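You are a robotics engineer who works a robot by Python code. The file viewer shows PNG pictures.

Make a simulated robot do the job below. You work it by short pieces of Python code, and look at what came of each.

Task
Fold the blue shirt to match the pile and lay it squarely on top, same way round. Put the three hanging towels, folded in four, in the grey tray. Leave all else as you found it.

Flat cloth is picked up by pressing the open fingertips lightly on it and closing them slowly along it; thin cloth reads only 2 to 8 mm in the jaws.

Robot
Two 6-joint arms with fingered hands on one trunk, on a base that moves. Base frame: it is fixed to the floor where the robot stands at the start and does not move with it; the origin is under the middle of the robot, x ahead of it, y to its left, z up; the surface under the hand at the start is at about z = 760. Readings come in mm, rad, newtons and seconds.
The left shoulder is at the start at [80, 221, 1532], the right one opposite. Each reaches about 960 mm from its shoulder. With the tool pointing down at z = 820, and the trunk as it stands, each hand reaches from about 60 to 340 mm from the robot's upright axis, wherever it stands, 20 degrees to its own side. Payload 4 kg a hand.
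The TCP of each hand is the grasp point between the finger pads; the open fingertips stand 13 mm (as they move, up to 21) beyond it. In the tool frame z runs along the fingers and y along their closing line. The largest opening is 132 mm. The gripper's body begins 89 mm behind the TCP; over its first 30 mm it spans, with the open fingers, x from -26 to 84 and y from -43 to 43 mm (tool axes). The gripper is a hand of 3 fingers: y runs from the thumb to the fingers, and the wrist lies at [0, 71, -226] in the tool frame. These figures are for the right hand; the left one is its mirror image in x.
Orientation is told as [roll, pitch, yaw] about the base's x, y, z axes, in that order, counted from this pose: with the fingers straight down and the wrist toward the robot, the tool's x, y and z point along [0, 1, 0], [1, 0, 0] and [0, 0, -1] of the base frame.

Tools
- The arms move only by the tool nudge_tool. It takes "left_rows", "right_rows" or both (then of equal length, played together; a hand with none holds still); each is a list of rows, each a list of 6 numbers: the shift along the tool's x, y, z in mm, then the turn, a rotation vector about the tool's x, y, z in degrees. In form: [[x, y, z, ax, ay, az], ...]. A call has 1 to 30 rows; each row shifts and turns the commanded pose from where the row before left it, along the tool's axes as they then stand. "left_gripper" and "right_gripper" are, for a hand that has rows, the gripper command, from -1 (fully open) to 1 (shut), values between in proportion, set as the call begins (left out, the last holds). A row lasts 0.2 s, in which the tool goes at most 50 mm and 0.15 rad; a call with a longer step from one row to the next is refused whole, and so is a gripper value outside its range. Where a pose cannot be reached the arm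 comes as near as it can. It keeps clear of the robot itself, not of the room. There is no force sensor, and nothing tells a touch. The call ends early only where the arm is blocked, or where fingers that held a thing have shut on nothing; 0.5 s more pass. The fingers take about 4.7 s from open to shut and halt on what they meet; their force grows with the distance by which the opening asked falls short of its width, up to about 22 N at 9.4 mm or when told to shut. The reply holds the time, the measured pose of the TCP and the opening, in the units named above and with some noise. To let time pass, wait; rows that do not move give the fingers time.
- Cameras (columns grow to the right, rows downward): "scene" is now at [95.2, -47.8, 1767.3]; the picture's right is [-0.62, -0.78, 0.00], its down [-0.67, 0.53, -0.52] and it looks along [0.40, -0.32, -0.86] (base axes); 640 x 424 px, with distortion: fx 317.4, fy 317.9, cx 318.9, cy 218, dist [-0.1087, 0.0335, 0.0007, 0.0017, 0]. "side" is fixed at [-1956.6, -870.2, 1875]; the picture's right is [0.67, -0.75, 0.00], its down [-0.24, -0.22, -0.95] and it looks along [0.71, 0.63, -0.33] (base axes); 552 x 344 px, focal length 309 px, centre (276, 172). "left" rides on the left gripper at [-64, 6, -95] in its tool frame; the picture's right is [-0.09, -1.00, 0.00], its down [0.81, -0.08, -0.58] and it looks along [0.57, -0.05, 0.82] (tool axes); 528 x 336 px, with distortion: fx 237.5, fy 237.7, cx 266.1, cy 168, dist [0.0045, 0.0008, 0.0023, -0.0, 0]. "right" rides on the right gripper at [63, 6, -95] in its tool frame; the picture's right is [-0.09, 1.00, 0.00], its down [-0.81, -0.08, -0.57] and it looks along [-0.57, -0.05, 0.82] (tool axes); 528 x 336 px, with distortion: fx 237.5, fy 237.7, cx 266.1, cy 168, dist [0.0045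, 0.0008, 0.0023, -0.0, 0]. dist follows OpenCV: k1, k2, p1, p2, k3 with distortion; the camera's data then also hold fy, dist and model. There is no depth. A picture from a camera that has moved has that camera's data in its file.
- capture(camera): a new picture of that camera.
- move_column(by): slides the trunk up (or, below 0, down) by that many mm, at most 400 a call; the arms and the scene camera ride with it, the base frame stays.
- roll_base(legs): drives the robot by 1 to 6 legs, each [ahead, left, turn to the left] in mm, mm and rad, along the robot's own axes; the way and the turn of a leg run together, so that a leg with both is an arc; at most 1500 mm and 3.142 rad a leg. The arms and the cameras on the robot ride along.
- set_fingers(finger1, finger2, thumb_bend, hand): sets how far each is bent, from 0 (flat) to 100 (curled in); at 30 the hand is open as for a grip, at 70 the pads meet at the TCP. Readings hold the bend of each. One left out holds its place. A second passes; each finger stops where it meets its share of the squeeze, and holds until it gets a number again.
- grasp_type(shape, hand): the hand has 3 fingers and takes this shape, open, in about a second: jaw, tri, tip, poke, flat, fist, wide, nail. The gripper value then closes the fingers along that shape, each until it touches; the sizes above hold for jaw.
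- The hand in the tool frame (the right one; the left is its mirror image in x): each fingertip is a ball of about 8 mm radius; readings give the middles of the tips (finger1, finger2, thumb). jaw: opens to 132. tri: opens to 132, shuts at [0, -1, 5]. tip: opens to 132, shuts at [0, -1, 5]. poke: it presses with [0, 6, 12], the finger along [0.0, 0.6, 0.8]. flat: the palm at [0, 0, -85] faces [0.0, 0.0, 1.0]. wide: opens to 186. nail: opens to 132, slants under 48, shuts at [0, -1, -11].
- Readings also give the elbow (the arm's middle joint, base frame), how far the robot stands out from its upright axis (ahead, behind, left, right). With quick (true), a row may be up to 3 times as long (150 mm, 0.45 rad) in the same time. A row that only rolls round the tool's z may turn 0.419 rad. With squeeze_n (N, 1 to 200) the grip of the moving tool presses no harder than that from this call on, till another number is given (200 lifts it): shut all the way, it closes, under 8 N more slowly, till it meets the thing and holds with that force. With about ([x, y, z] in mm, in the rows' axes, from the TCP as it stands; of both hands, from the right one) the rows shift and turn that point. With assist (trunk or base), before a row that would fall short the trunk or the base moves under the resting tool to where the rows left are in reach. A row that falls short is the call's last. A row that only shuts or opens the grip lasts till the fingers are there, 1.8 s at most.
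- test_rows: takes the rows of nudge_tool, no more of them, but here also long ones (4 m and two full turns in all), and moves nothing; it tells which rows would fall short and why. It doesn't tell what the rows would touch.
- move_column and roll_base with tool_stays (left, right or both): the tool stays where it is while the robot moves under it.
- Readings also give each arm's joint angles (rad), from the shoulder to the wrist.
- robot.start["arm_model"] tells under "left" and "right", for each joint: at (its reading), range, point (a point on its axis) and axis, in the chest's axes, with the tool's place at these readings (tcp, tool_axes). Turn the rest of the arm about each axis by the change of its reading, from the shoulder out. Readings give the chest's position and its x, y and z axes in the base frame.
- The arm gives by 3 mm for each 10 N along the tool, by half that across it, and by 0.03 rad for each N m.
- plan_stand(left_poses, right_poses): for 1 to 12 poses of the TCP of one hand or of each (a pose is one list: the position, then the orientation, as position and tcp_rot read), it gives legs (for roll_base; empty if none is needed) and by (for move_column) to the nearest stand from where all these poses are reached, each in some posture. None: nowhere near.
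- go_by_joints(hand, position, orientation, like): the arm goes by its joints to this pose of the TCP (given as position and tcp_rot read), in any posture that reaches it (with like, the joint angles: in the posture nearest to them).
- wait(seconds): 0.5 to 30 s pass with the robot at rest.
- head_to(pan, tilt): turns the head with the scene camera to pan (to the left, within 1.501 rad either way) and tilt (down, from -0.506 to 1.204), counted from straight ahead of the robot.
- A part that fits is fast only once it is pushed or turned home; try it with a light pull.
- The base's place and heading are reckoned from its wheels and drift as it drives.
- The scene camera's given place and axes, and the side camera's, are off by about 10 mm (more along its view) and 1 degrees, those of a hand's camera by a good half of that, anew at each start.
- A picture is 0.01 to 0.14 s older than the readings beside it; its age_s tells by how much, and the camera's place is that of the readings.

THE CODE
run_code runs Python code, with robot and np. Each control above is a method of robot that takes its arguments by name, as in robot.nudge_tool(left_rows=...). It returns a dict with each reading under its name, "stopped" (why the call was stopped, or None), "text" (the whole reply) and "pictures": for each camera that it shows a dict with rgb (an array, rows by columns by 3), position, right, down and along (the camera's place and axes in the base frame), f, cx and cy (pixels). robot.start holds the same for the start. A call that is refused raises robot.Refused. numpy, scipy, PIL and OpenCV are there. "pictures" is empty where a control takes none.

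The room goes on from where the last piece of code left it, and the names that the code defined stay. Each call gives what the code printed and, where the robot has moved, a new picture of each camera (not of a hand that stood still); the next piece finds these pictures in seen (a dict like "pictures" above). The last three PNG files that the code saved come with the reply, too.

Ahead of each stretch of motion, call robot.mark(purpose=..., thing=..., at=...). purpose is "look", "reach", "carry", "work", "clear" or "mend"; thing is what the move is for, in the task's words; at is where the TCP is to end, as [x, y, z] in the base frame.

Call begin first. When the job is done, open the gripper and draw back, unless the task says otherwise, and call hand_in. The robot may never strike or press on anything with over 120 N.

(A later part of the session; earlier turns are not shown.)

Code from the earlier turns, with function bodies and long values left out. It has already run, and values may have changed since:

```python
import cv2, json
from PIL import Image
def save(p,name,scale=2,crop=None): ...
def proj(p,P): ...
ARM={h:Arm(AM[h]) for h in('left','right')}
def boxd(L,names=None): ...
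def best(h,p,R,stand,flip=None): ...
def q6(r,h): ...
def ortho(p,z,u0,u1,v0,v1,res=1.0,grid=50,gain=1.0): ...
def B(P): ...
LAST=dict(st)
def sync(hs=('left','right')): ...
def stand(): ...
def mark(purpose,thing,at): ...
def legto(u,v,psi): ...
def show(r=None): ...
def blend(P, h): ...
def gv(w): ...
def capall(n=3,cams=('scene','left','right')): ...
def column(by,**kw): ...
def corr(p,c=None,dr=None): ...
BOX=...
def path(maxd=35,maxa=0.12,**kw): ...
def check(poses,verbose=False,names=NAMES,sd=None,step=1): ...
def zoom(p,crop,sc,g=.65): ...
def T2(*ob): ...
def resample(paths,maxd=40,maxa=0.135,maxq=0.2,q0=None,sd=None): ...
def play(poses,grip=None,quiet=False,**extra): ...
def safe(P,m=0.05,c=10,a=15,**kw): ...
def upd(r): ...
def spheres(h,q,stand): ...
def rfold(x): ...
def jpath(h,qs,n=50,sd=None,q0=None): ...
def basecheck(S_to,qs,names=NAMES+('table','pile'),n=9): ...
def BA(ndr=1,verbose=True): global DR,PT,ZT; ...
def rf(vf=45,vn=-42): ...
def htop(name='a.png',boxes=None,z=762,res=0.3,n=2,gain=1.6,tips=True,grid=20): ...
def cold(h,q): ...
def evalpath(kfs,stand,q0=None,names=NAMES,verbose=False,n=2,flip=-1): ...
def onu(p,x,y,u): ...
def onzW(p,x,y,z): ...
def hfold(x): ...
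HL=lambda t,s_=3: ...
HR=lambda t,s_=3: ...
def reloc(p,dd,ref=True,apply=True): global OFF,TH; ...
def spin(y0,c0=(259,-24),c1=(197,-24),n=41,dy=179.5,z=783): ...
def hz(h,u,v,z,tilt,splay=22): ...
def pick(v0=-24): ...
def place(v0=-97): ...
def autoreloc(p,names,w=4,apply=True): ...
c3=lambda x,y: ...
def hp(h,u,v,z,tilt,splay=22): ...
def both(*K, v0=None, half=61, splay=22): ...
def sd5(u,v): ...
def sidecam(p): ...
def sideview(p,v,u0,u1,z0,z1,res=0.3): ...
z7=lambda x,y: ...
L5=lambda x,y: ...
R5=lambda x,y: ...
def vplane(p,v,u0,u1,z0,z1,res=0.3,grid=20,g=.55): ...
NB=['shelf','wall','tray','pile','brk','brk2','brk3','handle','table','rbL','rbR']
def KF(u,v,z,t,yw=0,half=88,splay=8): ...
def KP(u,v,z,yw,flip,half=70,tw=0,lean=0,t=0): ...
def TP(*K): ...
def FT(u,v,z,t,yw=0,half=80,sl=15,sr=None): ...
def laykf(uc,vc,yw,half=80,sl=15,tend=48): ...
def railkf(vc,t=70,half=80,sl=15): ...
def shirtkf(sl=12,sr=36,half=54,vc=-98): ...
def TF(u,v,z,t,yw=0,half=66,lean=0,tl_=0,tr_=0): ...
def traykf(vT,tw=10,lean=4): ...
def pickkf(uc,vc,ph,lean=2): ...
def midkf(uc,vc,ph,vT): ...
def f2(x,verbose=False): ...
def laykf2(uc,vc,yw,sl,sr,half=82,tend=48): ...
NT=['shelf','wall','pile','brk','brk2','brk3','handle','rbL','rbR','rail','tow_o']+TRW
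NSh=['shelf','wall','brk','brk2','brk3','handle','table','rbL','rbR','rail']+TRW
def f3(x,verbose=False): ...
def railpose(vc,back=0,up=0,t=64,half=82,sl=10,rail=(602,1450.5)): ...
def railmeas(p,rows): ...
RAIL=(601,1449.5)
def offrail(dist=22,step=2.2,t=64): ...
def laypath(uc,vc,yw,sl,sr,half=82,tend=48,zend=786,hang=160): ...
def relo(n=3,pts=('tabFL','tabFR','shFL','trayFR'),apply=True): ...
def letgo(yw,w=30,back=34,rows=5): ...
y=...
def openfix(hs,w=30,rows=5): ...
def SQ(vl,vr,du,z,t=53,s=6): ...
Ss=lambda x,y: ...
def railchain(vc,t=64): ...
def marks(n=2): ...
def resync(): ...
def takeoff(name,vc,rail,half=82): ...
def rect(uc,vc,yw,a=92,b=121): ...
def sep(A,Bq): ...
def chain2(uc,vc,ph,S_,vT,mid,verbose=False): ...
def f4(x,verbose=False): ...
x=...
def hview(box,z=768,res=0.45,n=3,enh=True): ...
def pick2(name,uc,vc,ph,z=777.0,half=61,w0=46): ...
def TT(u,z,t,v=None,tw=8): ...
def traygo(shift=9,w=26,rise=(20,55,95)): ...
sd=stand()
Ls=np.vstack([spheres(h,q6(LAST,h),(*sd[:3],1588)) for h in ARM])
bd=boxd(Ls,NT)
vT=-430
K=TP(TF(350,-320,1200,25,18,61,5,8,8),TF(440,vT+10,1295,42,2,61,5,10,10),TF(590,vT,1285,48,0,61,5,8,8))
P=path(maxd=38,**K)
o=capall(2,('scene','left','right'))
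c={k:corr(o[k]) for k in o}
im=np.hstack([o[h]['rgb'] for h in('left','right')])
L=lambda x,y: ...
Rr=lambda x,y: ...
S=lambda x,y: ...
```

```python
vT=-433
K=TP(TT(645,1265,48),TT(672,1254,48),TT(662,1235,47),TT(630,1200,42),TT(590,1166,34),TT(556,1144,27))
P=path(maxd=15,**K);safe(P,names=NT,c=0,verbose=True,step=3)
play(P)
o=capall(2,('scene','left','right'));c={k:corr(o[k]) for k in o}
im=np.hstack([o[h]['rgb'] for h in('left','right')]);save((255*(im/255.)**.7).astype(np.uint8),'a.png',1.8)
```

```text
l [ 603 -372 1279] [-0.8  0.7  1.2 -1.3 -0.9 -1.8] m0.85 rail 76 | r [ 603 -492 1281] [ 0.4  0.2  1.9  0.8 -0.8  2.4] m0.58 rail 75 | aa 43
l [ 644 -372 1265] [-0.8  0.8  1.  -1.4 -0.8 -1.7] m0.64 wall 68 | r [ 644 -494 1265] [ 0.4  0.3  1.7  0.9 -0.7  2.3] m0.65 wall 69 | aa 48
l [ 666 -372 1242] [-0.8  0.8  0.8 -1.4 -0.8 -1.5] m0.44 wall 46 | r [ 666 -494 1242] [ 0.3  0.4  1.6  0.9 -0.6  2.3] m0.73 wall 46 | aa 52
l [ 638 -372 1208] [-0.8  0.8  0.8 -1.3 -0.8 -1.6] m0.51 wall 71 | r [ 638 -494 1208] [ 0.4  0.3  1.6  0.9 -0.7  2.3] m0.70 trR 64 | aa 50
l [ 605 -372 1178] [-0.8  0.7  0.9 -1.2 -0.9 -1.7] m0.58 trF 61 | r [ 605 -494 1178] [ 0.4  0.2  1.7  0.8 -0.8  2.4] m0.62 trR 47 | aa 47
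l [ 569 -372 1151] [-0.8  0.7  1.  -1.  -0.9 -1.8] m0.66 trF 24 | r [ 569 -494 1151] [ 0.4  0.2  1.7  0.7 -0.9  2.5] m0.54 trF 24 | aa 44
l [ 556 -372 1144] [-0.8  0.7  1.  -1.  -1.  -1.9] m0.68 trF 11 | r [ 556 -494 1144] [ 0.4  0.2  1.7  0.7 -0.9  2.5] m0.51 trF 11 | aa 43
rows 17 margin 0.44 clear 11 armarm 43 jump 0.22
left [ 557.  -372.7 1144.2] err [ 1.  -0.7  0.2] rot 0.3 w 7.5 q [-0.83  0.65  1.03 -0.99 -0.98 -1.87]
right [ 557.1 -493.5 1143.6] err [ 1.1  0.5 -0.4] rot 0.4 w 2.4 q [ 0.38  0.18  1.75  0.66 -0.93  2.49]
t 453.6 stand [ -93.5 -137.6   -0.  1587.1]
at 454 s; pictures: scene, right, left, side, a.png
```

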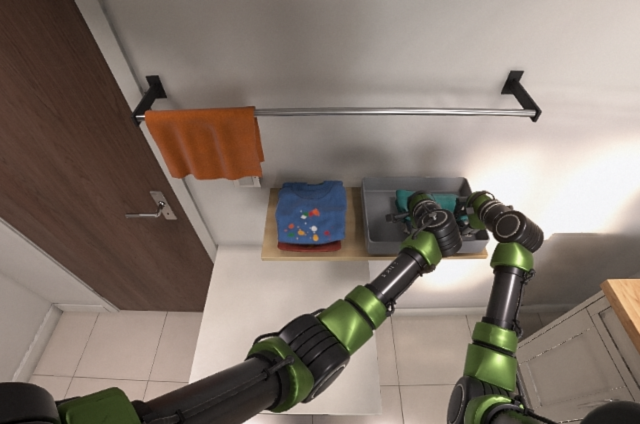

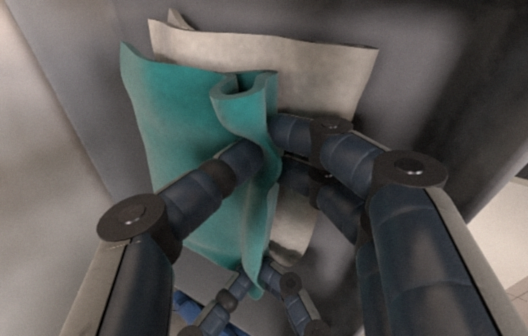

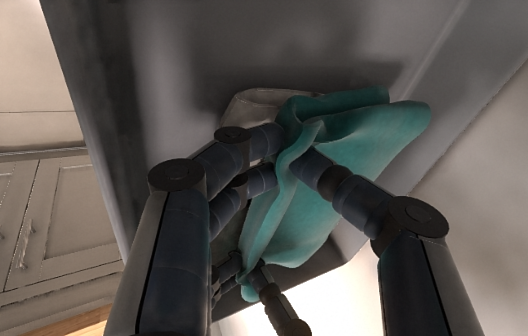

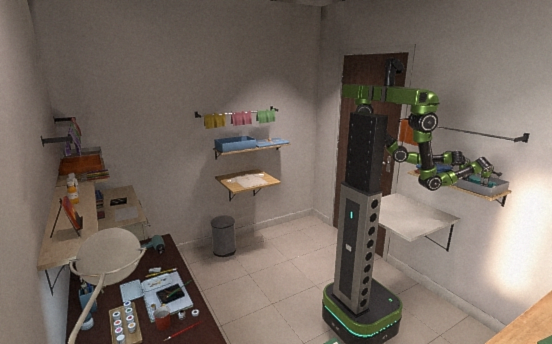

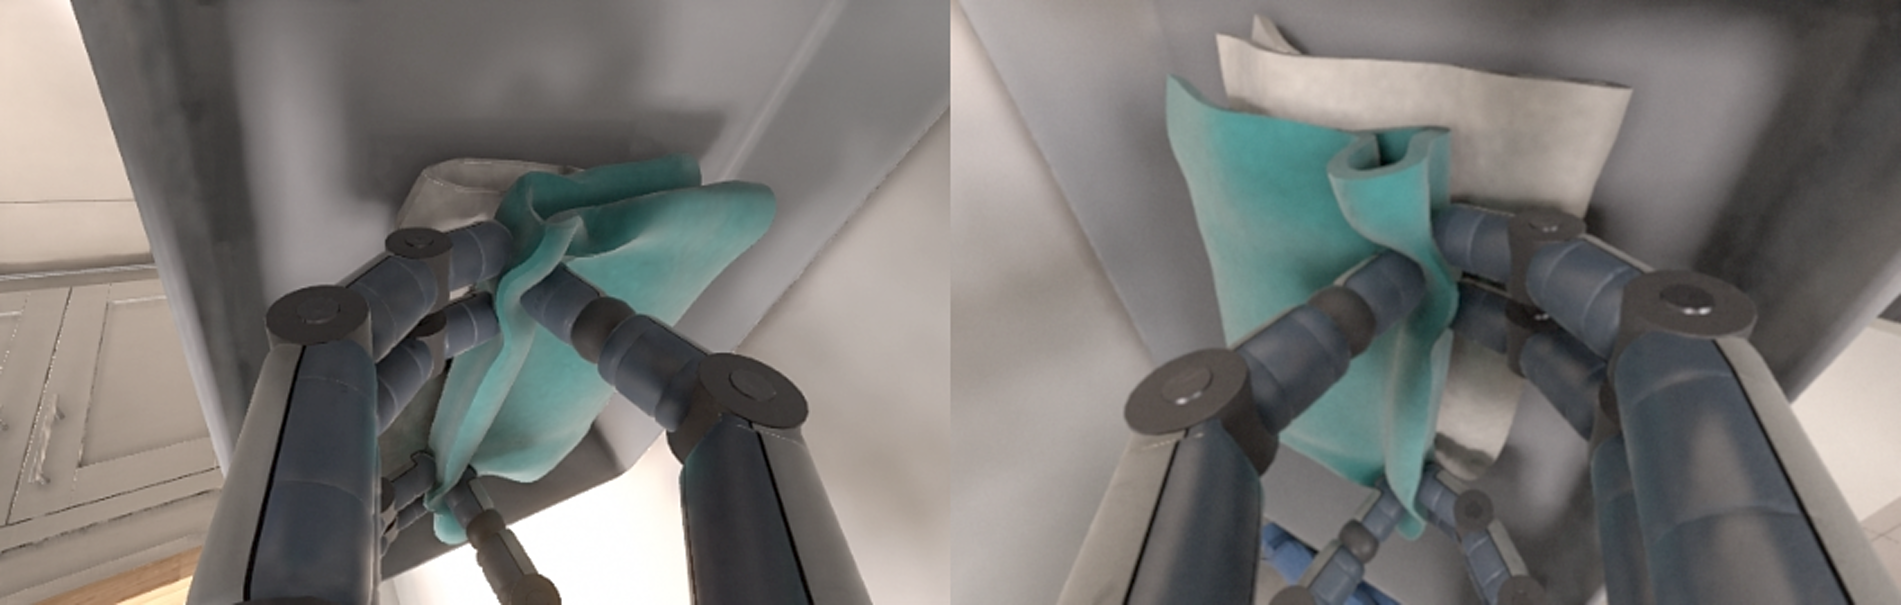

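```python
import inspect
show()
print(NB);print(NT);print(NSh)
```

```text
left [ 557.  -372.7 1144.2] err [ 1.  -0.7  0.2] rot 0.3 w 7.5 q [-0.83  0.65  1.03 -0.99 -0.98 -1.87]
right [ 557.1 -493.5 1143.6] err [ 1.1  0.5 -0.4] rot 0.4 w 2.4 q [ 0.38  0.18  1.75  0.66 -0.93  2.49]
t 453.6 stand [ -93.5 -137.6   -0.  1587.1]
['shelf', 'wall', 'tray', 'pile', 'brk', 'brk2', 'brk3', 'handle', 'table', 'rbL', 'rbR']
['shelf', 'wall', 'pile', 'brk', 'brk2', 'brk3', 'handle', 'rbL', 'rbR', 'rail', 'tow_o', 'trF', 'trB', 'trL', 'trR']
['shelf', 'wall', 'brk', 'brk2', 'brk3', 'handle', 'table', 'rbL', 'rbR', 'rail', 'trF', 'trB', 'trL', 'trR']
at 454 s; pictures: none, as the robot has not moved
```

```python
mark('clear','teal towel',(515,-373,1230))
traygo()
o=capall(2,('scene','left','right'))
save(o['scene']['rgb'],'b.png',2)
```

```text
rows 6 margin 0.36 clear 21 armarm 44 jump 0.07
left [ 524.1 -358.9 1231.4] err [ 3.   3.5 -0.9] rot 0.2 w 26.0 q [-0.85  0.6   1.39 -0.88 -1.19 -2.12]
right [ 521.9 -501.3 1231.8] err [ 1.  -0.3 -0.7] rot 0.2 w 27.1 q [ 0.43  0.2   2.    0.6  -1.17  2.64]
t 456.9 stand [ -94.1 -137.6   -0.  1587. ]
at 457 s; pictures: scene, right, left, side, b.png
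```

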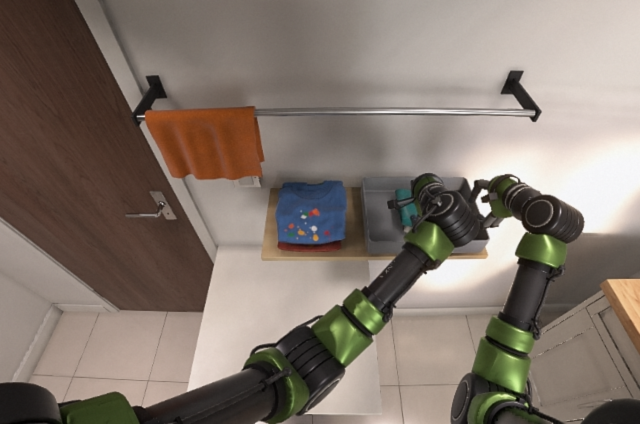

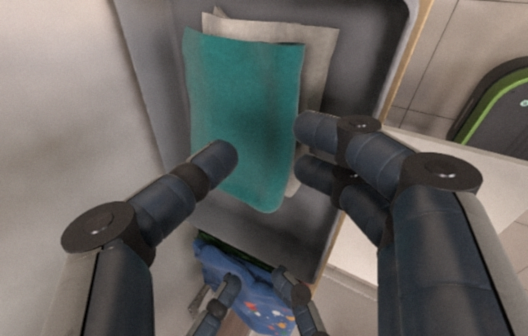

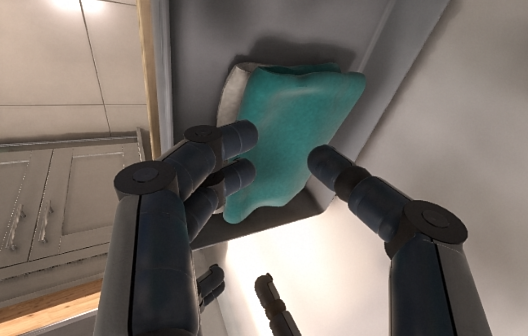

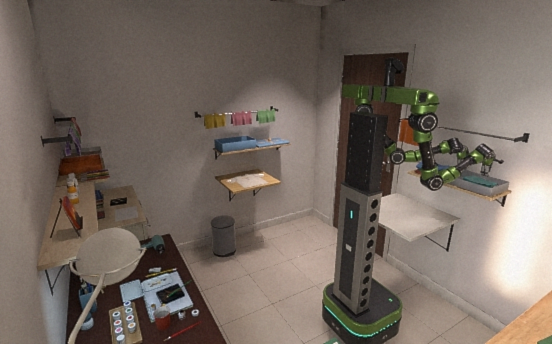

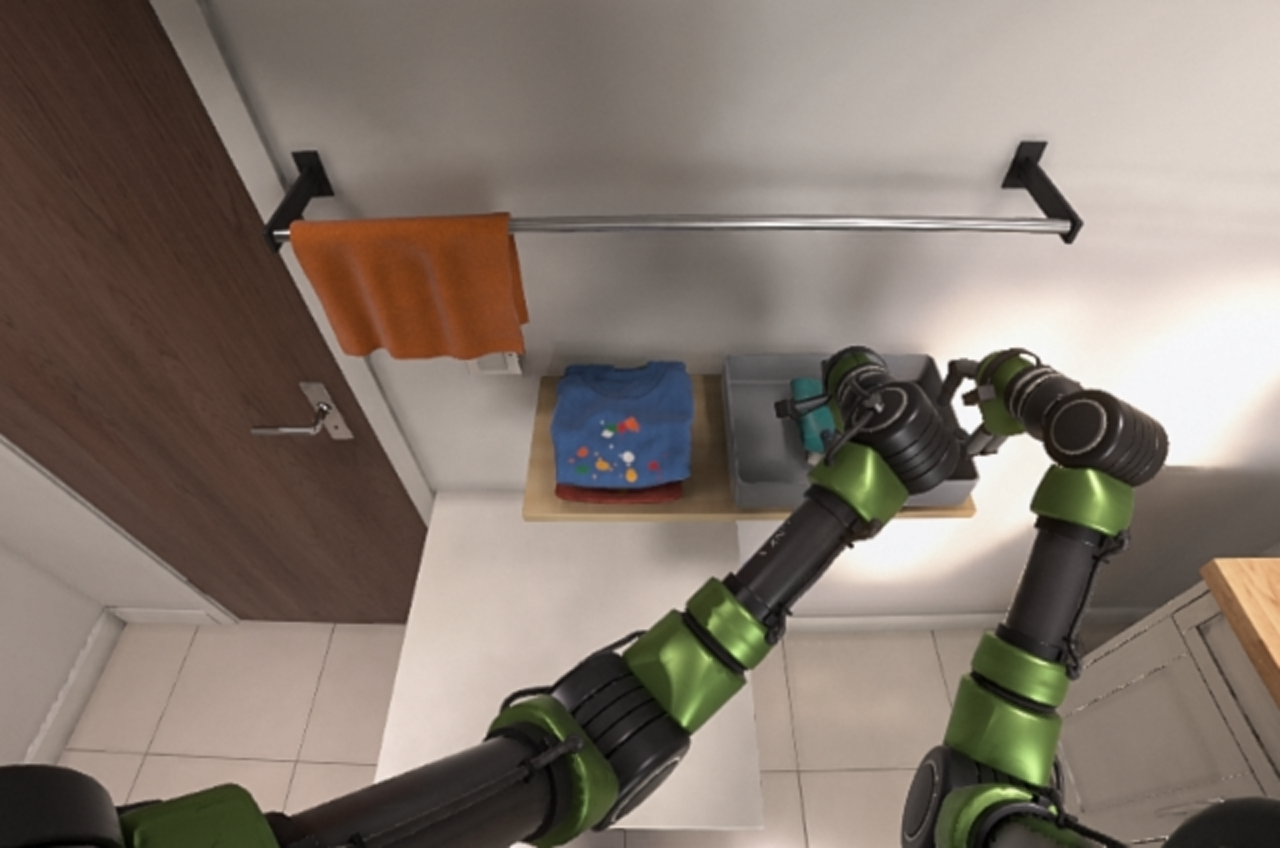

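```python
o=capall(3,('scene','left','right'))
im=np.hstack([o['left']['rgb'][20:280,150:410],o['right']['rgb'][0:260,130:390]])
save((255*(im/255.)**.7).astype(np.uint8),'b.png',3)
ims=[(255*(ortho(corr(o[h]),1138,470,730,-580,-240,0.5,50,1.0)/255.)**.7).astype(np.uint8) for h in('left','right')]
Image.fromarray(np.hstack(ims)).save('a.png')
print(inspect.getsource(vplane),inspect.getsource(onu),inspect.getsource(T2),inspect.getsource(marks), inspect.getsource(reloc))
ps=corr(o['scene'])
print(onu(ps,145,113,601),onu(ps,255,110,601),onu(ps,172,176,592),onu(ps,260,176,592),onu(ps,264,161,610))
```

```text
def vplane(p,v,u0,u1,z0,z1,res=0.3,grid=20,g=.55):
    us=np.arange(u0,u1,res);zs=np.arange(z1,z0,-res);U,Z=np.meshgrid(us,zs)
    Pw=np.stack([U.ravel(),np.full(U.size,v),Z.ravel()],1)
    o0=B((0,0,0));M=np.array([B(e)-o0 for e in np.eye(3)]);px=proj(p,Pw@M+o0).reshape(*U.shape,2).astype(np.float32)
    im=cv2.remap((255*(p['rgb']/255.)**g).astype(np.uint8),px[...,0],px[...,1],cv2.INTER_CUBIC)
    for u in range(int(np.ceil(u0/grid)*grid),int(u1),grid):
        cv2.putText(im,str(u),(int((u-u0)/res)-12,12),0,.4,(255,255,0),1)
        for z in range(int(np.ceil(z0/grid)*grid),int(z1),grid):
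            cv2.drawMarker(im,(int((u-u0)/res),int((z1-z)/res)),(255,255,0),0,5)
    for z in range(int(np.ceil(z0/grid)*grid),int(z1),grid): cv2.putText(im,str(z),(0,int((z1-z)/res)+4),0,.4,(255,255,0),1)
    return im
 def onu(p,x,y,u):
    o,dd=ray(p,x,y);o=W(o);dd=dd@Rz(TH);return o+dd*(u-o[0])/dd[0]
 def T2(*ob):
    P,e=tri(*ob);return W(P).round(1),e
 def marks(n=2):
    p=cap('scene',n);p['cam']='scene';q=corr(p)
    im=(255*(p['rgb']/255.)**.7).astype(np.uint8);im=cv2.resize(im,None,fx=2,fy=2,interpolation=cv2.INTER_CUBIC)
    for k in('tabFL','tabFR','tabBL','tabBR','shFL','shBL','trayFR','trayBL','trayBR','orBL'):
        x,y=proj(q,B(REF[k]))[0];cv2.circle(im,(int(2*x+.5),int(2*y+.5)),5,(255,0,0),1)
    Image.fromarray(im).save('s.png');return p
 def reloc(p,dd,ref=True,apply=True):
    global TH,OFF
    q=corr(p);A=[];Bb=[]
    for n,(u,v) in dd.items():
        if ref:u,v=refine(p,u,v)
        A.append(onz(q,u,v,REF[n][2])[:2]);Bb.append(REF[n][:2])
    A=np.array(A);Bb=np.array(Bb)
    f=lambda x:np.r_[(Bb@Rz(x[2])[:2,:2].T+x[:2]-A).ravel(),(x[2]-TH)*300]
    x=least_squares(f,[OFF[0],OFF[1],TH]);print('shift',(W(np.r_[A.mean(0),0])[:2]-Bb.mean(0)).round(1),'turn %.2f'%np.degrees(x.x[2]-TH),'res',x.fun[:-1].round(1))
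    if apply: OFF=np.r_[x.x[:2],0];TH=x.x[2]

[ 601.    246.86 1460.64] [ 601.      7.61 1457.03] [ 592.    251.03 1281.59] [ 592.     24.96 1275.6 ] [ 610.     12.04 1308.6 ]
at 457 s; pictures: b.png, a.png
```

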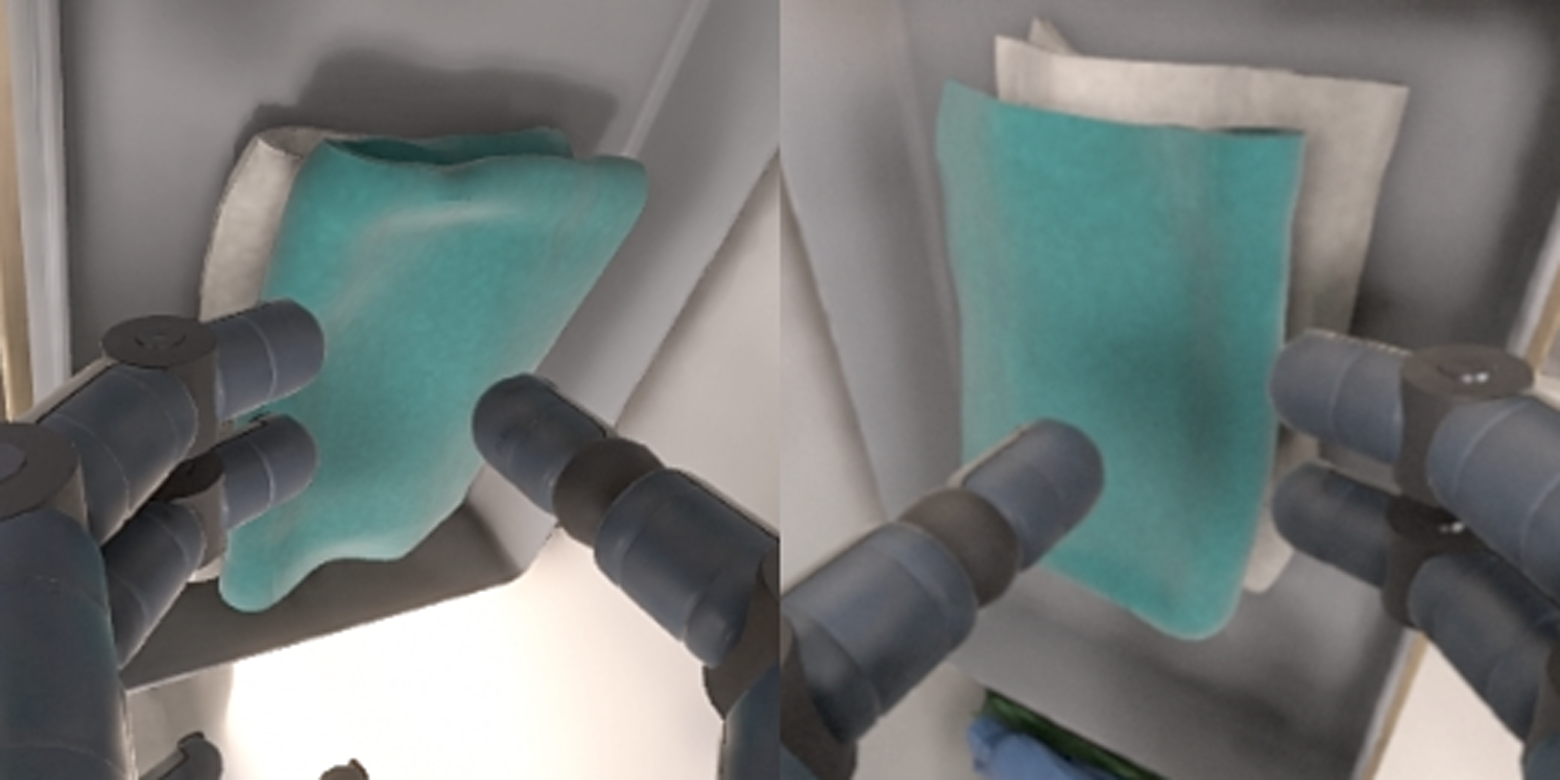

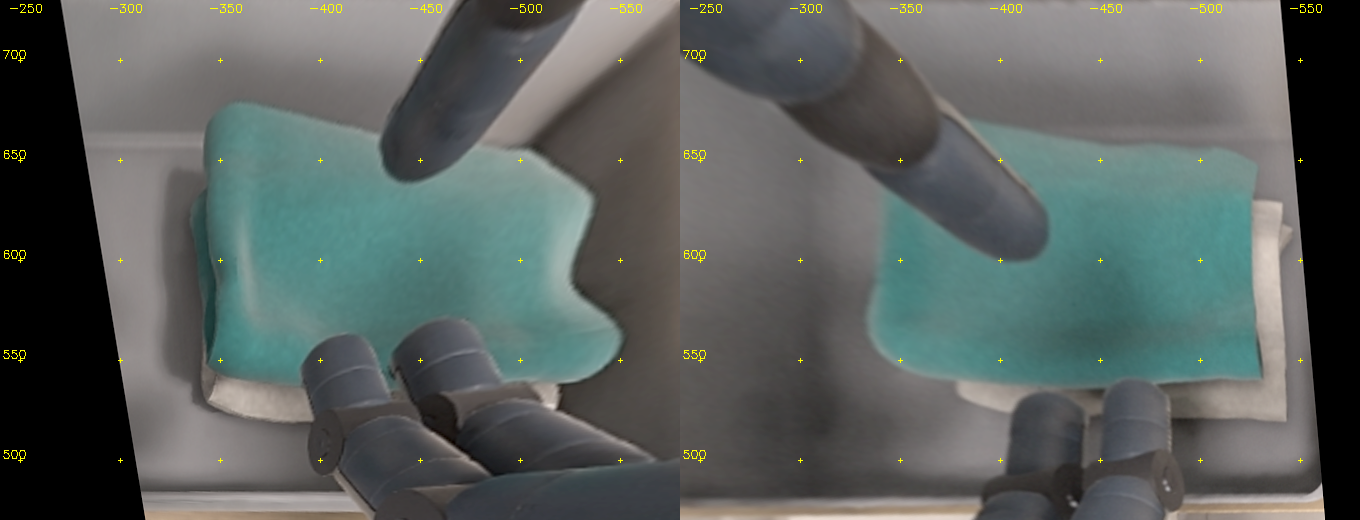

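```python
vo=127.5
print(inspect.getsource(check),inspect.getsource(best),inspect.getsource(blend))
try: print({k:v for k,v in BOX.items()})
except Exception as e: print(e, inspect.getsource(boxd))
for sv in(0,30,60,90,128):
    for su in(-280,-295,-310):
        S=(su,sv,0,1587)
        print(S,np.round(evalpath(railchain(vo),S,names=NB,n=1),2))
```

```text
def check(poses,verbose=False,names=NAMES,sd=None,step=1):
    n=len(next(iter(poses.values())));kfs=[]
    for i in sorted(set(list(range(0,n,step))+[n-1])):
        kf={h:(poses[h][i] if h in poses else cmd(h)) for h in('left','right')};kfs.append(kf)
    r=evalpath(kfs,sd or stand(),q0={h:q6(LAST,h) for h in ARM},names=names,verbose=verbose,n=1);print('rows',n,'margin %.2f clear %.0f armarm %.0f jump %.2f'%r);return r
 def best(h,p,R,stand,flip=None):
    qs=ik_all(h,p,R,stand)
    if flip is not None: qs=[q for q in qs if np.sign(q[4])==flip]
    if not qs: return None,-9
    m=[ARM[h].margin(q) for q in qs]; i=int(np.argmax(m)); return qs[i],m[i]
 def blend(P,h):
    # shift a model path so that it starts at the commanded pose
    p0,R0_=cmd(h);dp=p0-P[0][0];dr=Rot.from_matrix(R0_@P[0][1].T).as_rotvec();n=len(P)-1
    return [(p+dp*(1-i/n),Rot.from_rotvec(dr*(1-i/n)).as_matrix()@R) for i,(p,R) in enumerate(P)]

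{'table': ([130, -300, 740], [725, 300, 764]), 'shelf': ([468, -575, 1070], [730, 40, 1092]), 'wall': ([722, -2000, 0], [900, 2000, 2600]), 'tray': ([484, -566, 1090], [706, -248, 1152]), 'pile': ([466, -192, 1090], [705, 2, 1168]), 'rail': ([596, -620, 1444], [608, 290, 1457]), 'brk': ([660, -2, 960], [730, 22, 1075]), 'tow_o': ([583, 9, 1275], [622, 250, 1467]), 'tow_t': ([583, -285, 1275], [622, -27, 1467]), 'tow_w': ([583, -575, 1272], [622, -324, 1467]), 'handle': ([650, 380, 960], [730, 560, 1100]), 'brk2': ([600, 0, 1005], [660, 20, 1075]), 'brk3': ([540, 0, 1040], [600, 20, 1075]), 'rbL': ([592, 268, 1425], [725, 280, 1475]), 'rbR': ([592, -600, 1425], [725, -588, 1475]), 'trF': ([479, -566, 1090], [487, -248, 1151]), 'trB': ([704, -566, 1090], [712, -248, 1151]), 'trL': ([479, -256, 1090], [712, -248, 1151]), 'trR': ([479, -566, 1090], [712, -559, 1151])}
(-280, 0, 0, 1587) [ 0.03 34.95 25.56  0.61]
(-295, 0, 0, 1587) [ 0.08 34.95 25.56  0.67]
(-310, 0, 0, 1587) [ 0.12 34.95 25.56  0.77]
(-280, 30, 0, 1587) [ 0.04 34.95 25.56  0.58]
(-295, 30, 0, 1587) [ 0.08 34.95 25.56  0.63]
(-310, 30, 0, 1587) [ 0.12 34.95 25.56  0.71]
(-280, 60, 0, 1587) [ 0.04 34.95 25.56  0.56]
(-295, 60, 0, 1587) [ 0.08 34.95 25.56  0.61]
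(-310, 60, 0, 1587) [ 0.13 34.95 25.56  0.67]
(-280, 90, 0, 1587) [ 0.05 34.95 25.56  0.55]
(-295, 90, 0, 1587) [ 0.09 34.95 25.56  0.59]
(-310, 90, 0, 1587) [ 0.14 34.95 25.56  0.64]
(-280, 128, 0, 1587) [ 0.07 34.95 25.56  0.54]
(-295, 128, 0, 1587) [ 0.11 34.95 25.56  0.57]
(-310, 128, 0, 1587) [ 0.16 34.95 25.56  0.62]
at 457 s; pictures: none, as the robot has not moved
```

```python
S=(-300,40,0,1587)
qs={h:q6(LAST,h) for h in ARM}
basecheck(S,qs,names=NT+['table'])
r=evalpath([railpose(vo,back=42,rail=RAIL,half=81)],S,names=NB,n=1,verbose=True);Qr=dict(evalpath.Q)
r=evalpath([FT(450,vo,1410,78,0,105,10)],S,names=NB,n=1,verbose=True);Qm=dict(evalpath.Q)
print(qs,Qm,Qr)
def jcheck(Ps,S,q0,names,step=2,verbose=False):
    n=len(Ps['left']);kfs=[{h:Ps[h][i] for h in Ps} for i in range(0,n,step)]+[{h:Ps[h][-1] for h in Ps}]
    return evalpath(kfs,S,q0=q0,names=names,n=1,verbose=verbose)
Ps={h:jpath(h,[Qm[h],Qr[h]],n=40,sd=S,q0=qs[h]) for h in ARM}
print(jcheck(Ps,S,qs,NT+['table'],verbose=True))
```

```text
[([-94, -138, 0], 'trF', 81), ([-119, -116, 0], 'trF', 82), ([-144, -94, 0], 'trF', 90), ([-170, -72, 0], 'trF', 102), ([-195, -50, 0], 'trF', 117), ([-220, -28, 0], 'pile', 117), ([-245, -6, 0], 'pile', 125), ([-271, 16, 0], 'pile', 140), ([-296, 38, 0], 'pile', 159)]
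l [ 559  208 1470] [-0.   1.   1.3  0.1 -1.9 -0.1] m0.10 rbL 60 | r [ 559   46 1470] [-0.3  1.1  1.1 -0.1 -1.8  0.1] m0.19 wall 160 | aa 24
l [ 450  232 1410] [ 0.   0.5  1.9  0.1 -1.8 -0.1] m0.21 rbL 149 | r [ 450   22 1410] [-0.3  0.6  1.8 -0.1 -1.7  0.1] m0.26 pile 213 | aa 75
{'left': array([-0.85,  0.6 ,  1.39, -0.88, -1.19, -2.12]), 'right': array([ 0.43,  0.2 ,  2.  ,  0.6 , -1.17,  2.64])} {'left': array([ 0.01,  0.54,  1.91,  0.12, -1.8 , -0.12]), 'right': array([-0.34,  0.59,  1.8 , -0.1 , -1.74,  0.11])} {'left': array([-0.04,  1.02,  1.3 ,  0.06, -1.91, -0.11]), 'right': array([-0.31,  1.1 ,  1.13, -0.06, -1.81,  0.11])}
l [ 316 -178 1235] [-0.9  0.6  1.4 -0.9 -1.2 -2.1] m0.82 pile 162 | r [ 315 -320 1236] [ 0.4  0.2  2.   0.6 -1.2  2.6] m0.36 trF 185 | aa 56
l [ 352 -142 1257] [-0.7  0.6  1.5 -0.7 -1.3 -1.8] m0.73 pile 147 | r [ 334 -311 1243] [ 0.3  0.2  2.   0.5 -1.3  2.3] m0.56 trF 174 | aa 74
l [ 386  -99 1289] [-0.6  0.6  1.6 -0.6 -1.4 -1.5] m0.65 pile 147 | r [ 360 -292 1265] [ 0.2  0.3  2.   0.4 -1.3  1.9] m0.57 pile 160 | aa 95
l [ 417  -47 1324] [-0.5  0.6  1.7 -0.4 -1.4 -1.2] m0.57 pile 158 | r [ 388 -257 1294] [ 0.1  0.3  2.   0.3 -1.4  1.5] m0.59 pile 151 | aa 110
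l [ 440   12 1356] [-0.3  0.6  1.7 -0.3 -1.5 -1. ] m0.49 tow_o 144 | r [ 411 -209 1323] [-0.   0.4  2.   0.2 -1.5  1.2] m0.52 pile 156 | aa 124
l [ 454   72 1382] [-0.2  0.5  1.8 -0.2 -1.6 -0.7] m0.42 tow_o 137 | r [ 428 -152 1347] [-0.1  0.4  1.9  0.1 -1.6  0.9] m0.45 pile 165 | aa 122
l [ 459  128 1399] [-0.2  0.5  1.8 -0.1 -1.6 -0.5] m0.36 tow_o 131 | r [ 437  -96 1365] [-0.2  0.4  1.9  0.  -1.6  0.6] m0.39 rail 172 | aa 99
l [ 459  174 1408] [-0.1  0.5  1.9  0.  -1.7 -0.3] m0.31 tow_o 130 | r [ 440  -47 1378] [-0.3  0.5  1.9 -0.  -1.7  0.4] m0.34 tow_o 159 | aa 86
l [ 456  208 1412] [-0.   0.5  1.9  0.1 -1.7 -0.2] m0.26 tow_o 133 | r [ 441   -9 1389] [-0.3  0.5  1.9 -0.1 -1.7  0.2] m0.30 tow_o 148 | aa 81
l [ 452  228 1412] [ 0.   0.5  1.9  0.1 -1.8 -0.1] m0.23 tow_o 136 | r [ 445   15 1400] [-0.3  0.6  1.8 -0.1 -1.7  0.1] m0.28 tow_o 143 | aa 78
l [ 450  233 1409] [ 0.   0.5  1.9  0.1 -1.8 -0.1] m0.20 tow_o 138 | r [ 452   23 1414] [-0.3  0.6  1.8 -0.1 -1.7  0.1] m0.26 tow_o 135 | aa 74
l [ 450  233 1408] [ 0.   0.5  1.9  0.1 -1.8 -0.1] m0.18 tow_o 137 | r [ 463   27 1426] [-0.3  0.7  1.8 -0.1 -1.8  0.1] m0.25 tow_o 125 | aa 72
l [ 455  233 1410] [ 0.   0.6  1.9  0.1 -1.8 -0.1] m0.17 tow_o 131 | r [ 473   31 1436] [-0.3  0.7  1.7 -0.1 -1.8  0.1] m0.24 tow_o 114 | aa 70
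l [ 464  233 1414] [ 0.   0.6  1.8  0.1 -1.9 -0.1] m0.15 tow_o 122 | r [ 485   34 1444] [-0.3  0.7  1.7 -0.1 -1.8  0.1] m0.23 tow_o 102 | aa 68
l [ 475  232 1421] [ 0.   0.7  1.8  0.1 -1.9 -0.1] m0.14 tow_o 110 | r [ 497   38 1450] [-0.3  0.8  1.6 -0.1 -1.8  0.1] m0.22 tow_o 90 | aa 63
l [ 488  230 1429] [ 0.   0.7  1.7  0.1 -1.9 -0.1] m0.12 tow_o 96 | r [ 509   41 1455] [-0.3  0.9  1.5 -0.1 -1.8  0.1] m0.21 tow_o 78 | aa 58
l [ 504  228 1438] [ 0.   0.8  1.7  0.1 -1.9 -0.1] m0.11 tow_o 80 | r [ 521   44 1459] [-0.3  0.9  1.4 -0.1 -1.8  0.1] m0.20 tow_o 67 | aa 51
l [ 520  224 1448] [-0.   0.8  1.6  0.1 -1.9 -0.1] m0.10 tow_o 65 | r [ 533   46 1462] [-0.3  1.   1.4 -0.1 -1.8  0.1] m0.20 tow_o 56 | aa 43
l [ 536  219 1458] [-0.   0.9  1.5  0.1 -1.9 -0.1] m0.10 tow_o 51 | r [ 544   47 1465] [-0.3  1.   1.3 -0.1 -1.8  0.1] m0.19 tow_o 47 | aa 35
l [ 551  213 1466] [-0.   1.   1.4  0.1 -1.9 -0.1] m0.10 tow_o 40 | r [ 554   47 1468] [-0.3  1.1  1.2 -0.1 -1.8  0.1] m0.19 tow_o 39 | aa 27
l [ 559  209 1470] [-0.   1.   1.3  0.1 -1.9 -0.1] m0.10 tow_o 36 | r [ 559   46 1470] [-0.3  1.1  1.1 -0.1 -1.8  0.1] m0.19 tow_o 36 | aa 24
(np.float64(0.09528941224273813), np.float64(36.1178466540991), np.float64(23.555853786680345), np.float64(0.3869030781208598))
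at 457 s; pictures: none, as the robot has not moved
```

```python
mark('reach','orange towel',(559,208,1470))
upd(robot.roll_base(legs=[legto(-300,40,0)]));sync();show()
p=marks()
```

```text
left [ 316.6 -177.5 1234.9] err [0. 0. 0.] rot 0.0 w 26.0 q [-0.85  0.6   1.38 -0.88 -1.18 -2.12]
right [ 314.2 -320.1 1235.3] err [0. 0. 0.] rot 0.0 w 27.1 q [ 0.43  0.21  2.    0.6  -1.17  2.64]
t 458.6 stand [-304.2   47.2   -0.6 1587.1]
at 459 s; pictures: scene, right, left, side, s.png
```

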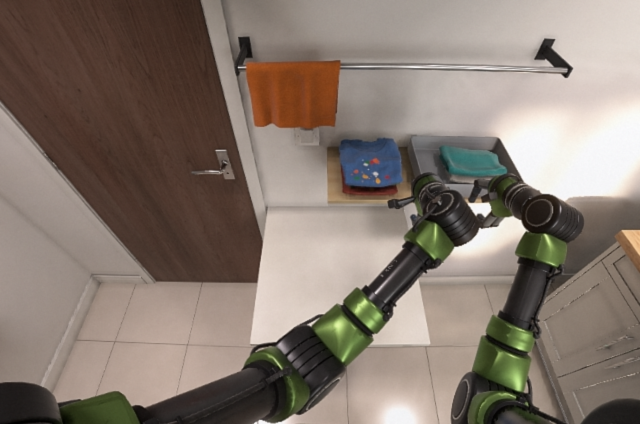

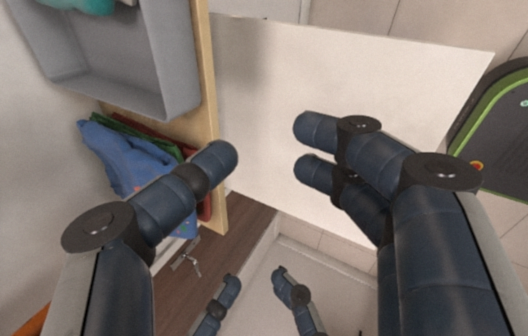

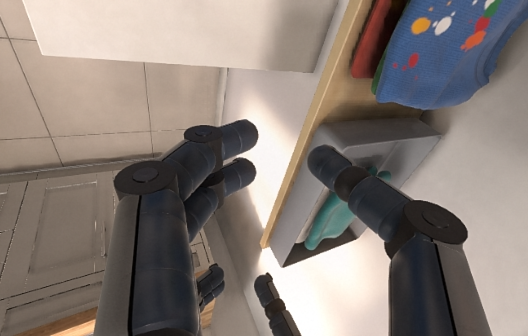

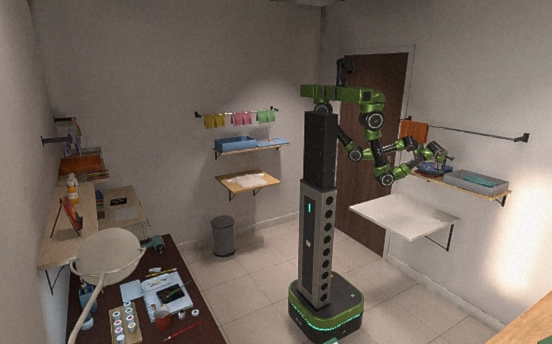

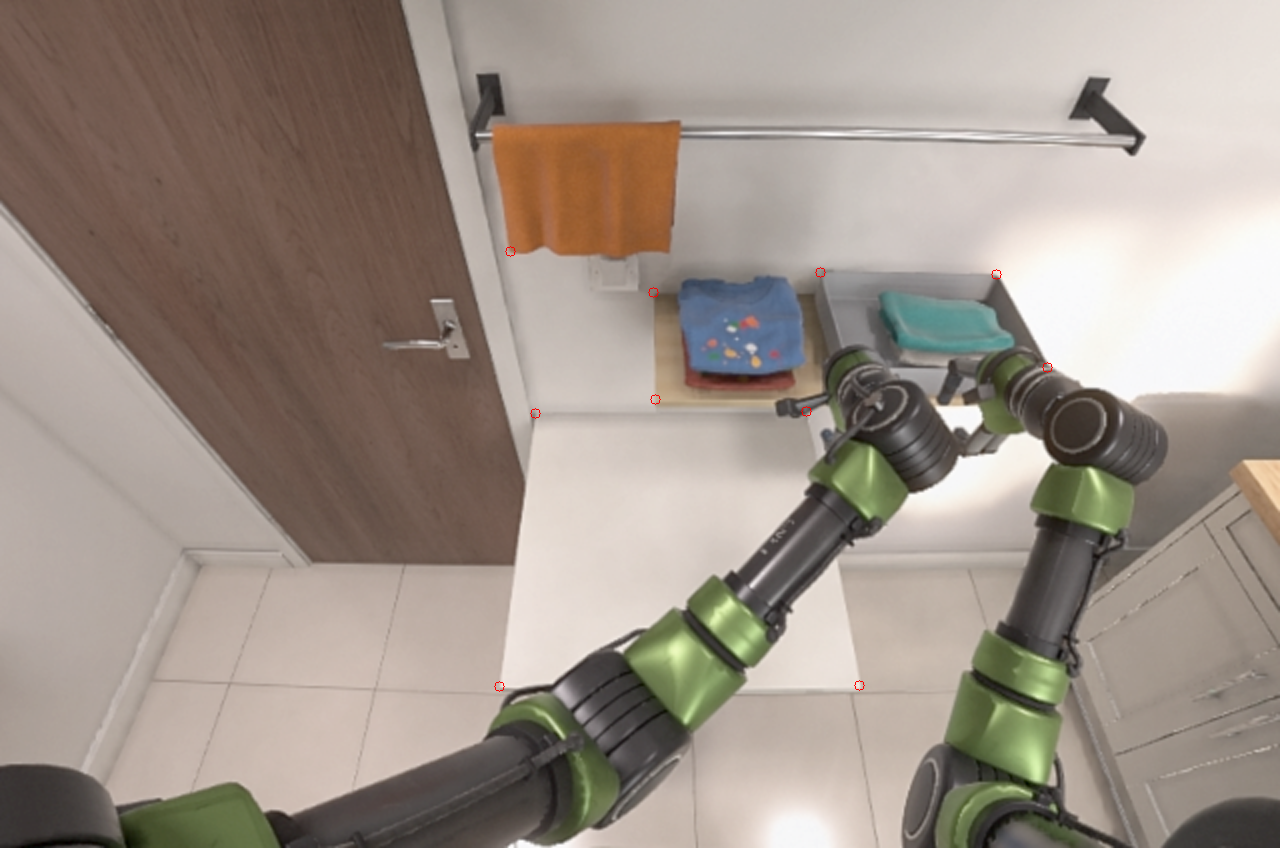

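```python
q=corr(p)
print(onu(q,246.5,63,601).round(1),onu(q,340,61.5,601).round(1))
S=stand()
evalpath([railpose(vo,back=42,rail=RAIL,half=81)],S,names=NB,n=1);Qr=dict(evalpath.Q)
evalpath([FT(470,vo-10,1425,76,0,100,10)],S,names=NB,n=1);Qm=dict(evalpath.Q)
Ps={h:jpath(h,[Qm[h],Qr[h]],n=120) for h in ARM}
P=resample(Ps,38,0.135)
safe(P,names=NT+['table'],a=15)
play(P,grip={h:gv(44) for h in ARM})
o=capall(2,('left','right'))
im=np.hstack([o[h]['rgb'] for h in('left','right')]);save((255*(im/255.)**.8).astype(np.uint8),'a.png',1.5)
```

```text
[ 601.   241.8 1463.3] [ 601.     6.9 1461.8]
rows 28 margin 0.10 clear 36 armarm 24 jump 0.20
left [ 563.2  203.4 1467.7] err [ 4.4 -5.1 -2.4] rot 0.3 w 43.6 q [-0.04  1.01  1.33  0.05 -1.93 -0.1 ]
right [ 562.9   41.1 1467.4] err [ 4.2 -5.4 -2.7] rot 0.2 w 44.2 q [-0.31  1.09  1.17 -0.05 -1.83  0.1 ]
t 465.6 stand [-294.7   43.3   -0.4 1587. ]
at 466 s; pictures: scene, right, left, side, a.png
```

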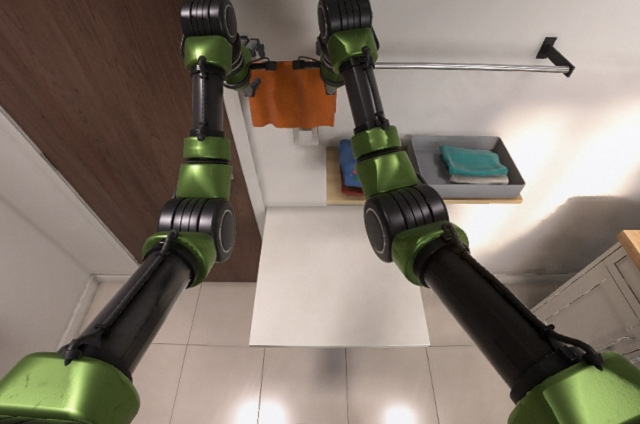

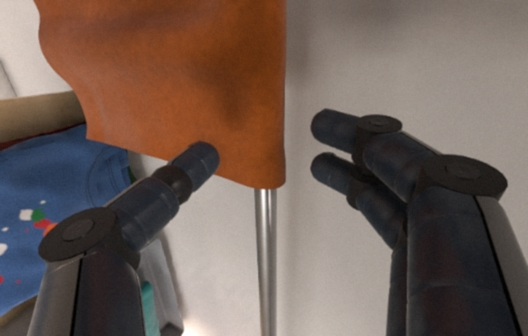

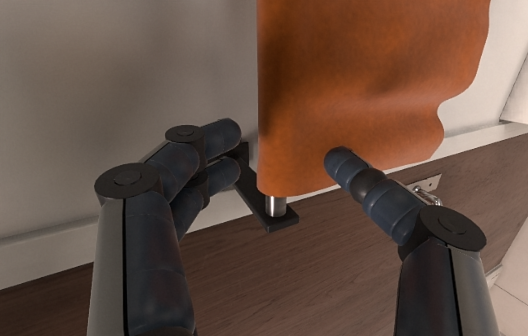

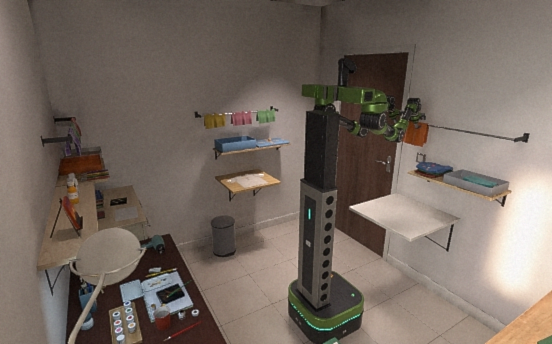

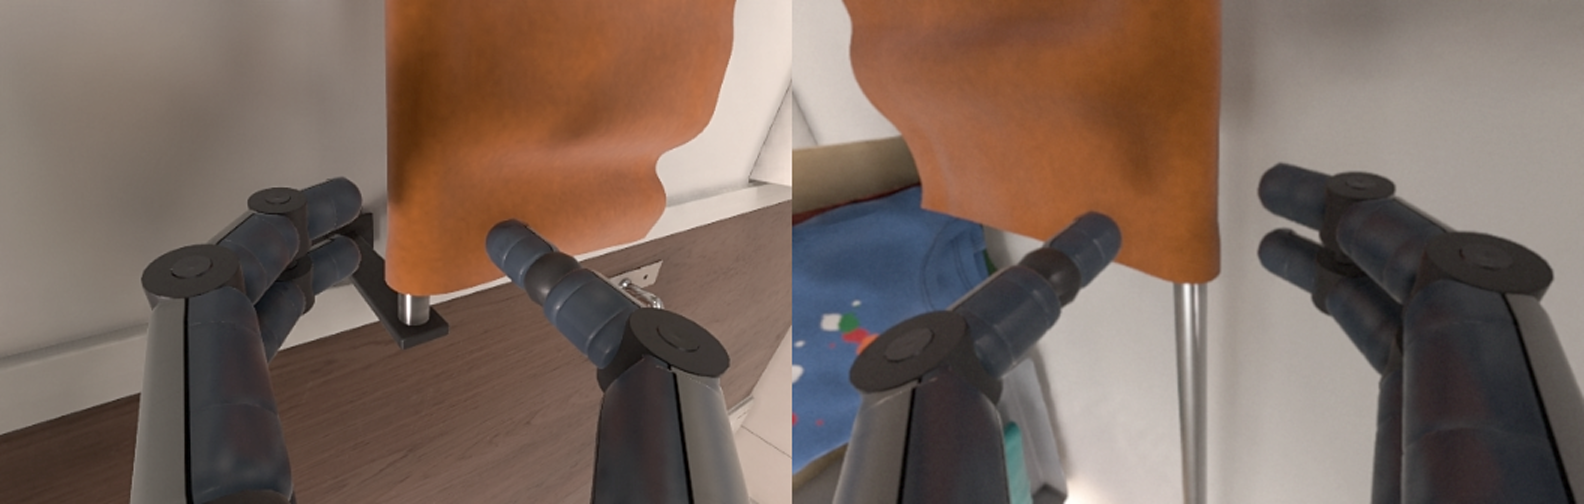

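```python
sync()
ims=[]
for h in('left','right'):
    q=corr(o[h]);im=cv2.resize((255*(o[h]['rgb']/255.)**.8).astype(np.uint8),None,fx=3,fy=3,interpolation=cv2.INTER_CUBIC)
    for v in np.arange(-200,280,10):
        for (du,dz,c) in((0,0,(255,255,0)),(3.5,7.2,(0,255,0)),(-3.5,-7.2,(0,255,0))):
            P_=B((601+du,v,1449.5+dz))
            if (P_-q['position'])@q['along']>20:
                x,y=proj(q,P_)[0];cv2.circle(im,(int(3*x+1),int(3*y+1)),2,c,-1)
        if (P_-q['position'])@q['along']>20 and v%20==0: cv2.putText(im,str(v),(int(3*x+40),int(3*y)),0,.45,(255,255,255),1)
    ims.append(im[200:1008,500:1100])
Image.fromarray(np.hstack(ims)).save('a.png')
p=marks()
```

```text
at 466 s; pictures: a.png, s.png
```

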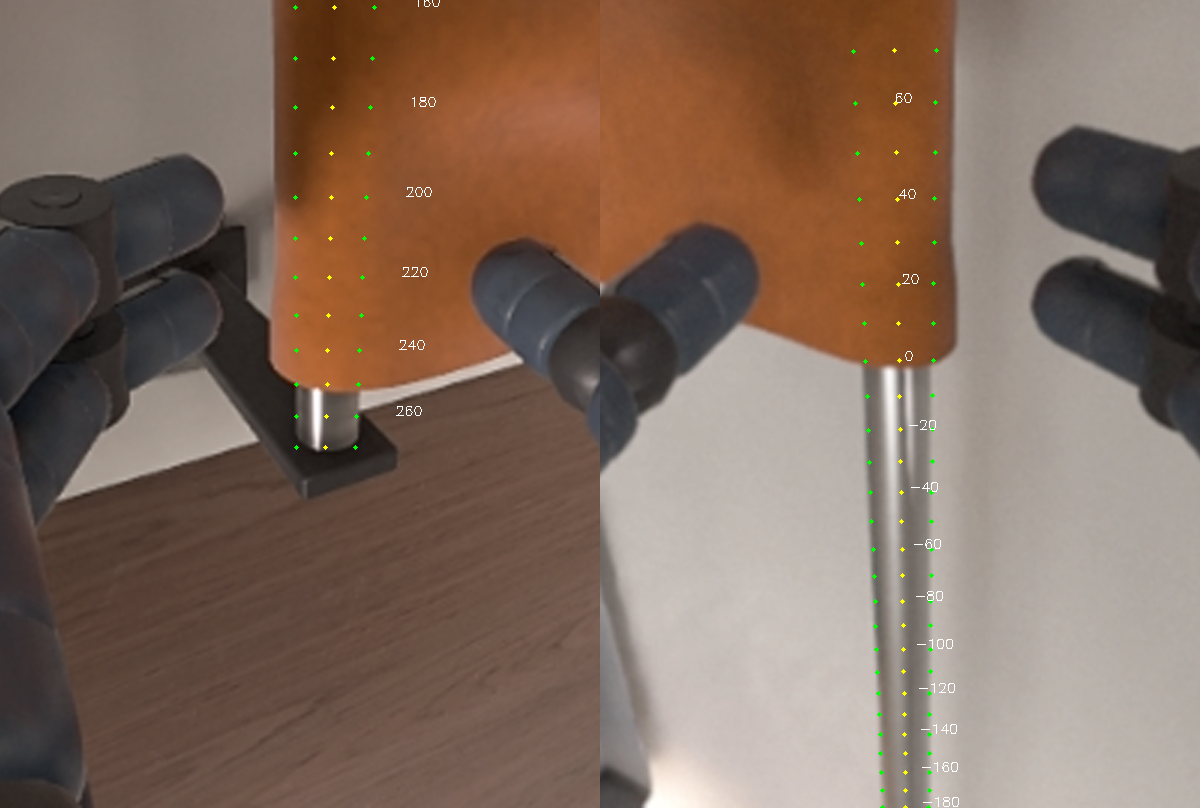

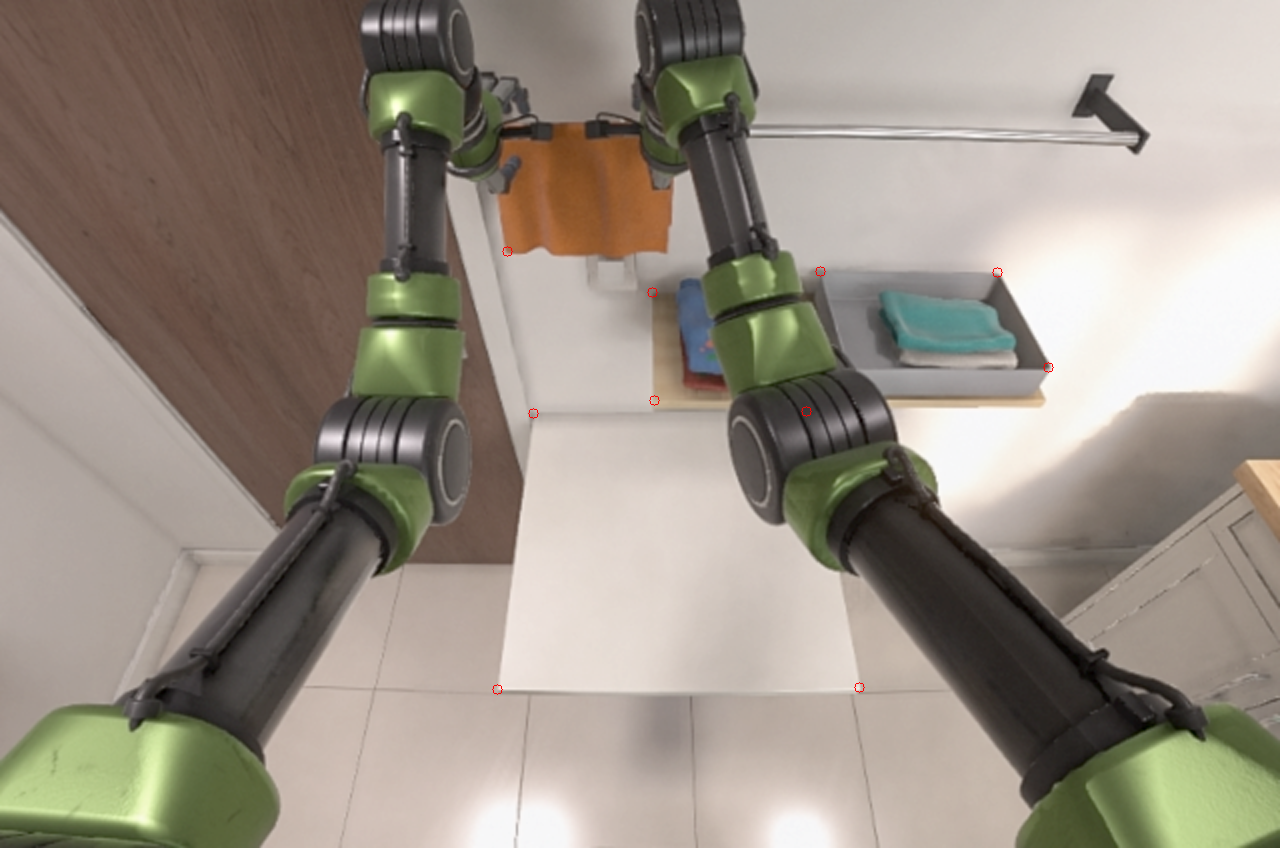

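```python
vo=124.5
takeoff('orange towel',vo,(601,1450),half=81)
```

```text
rows 3 margin 0.13 clear 39 armarm 24 jump 0.11
left [ 597.7  205.5 1452.2] err [ 0.3 -0.4  0.4] rot 0.2 w 15.2 q [-0.04  1.07  1.15  0.05 -1.8  -0.11]
right [ 598.1   44.  1453. ] err [0.7 0.9 1.2] rot 0.3 w 14.5 q [-0.29  1.17  0.93 -0.04 -1.69  0.1 ]
t 468.8 stand [-295.1   43.5   -0.4 1587.1]
left [[-12.6, 17.4, 6.8], [12.0, 16.3, 6.4], [0.0, -17.6, 4.6]] [63.0, 65.0, 65.0]
right [[11.8, 15.4, 7.2], [-12.0, 13.2, 6.8], [0.2, -21.6, 5.8]] [65.0, 66.0, 63.0]
left [ 577.1  205.7 1461.4] err [-0.6 -0.3  0. ] rot 0.2 w 8.8 q [-0.04  1.03  1.27  0.05 -1.88 -0.1 ]
right [ 576.8   43.1 1461.1] err [-0.8  0.  -0.3] rot 0.3 w 11.2 q [-0.3   1.12  1.08 -0.05 -1.78  0.1 ]
t 472.5 stand [-294.4   43.4   -0.4 1587. ]
[[-12.3, 11.4, 3.7], [12.0, 7.7, 4.9], [-0.3, -9.9, 1.7]] [[11.7, 7.0, 3.2], [-12.5, 7.7, 4.2], [-0.7, -13.8, 1.8]]
at 473 s; pictures: scene, right, left, side, a.png
```

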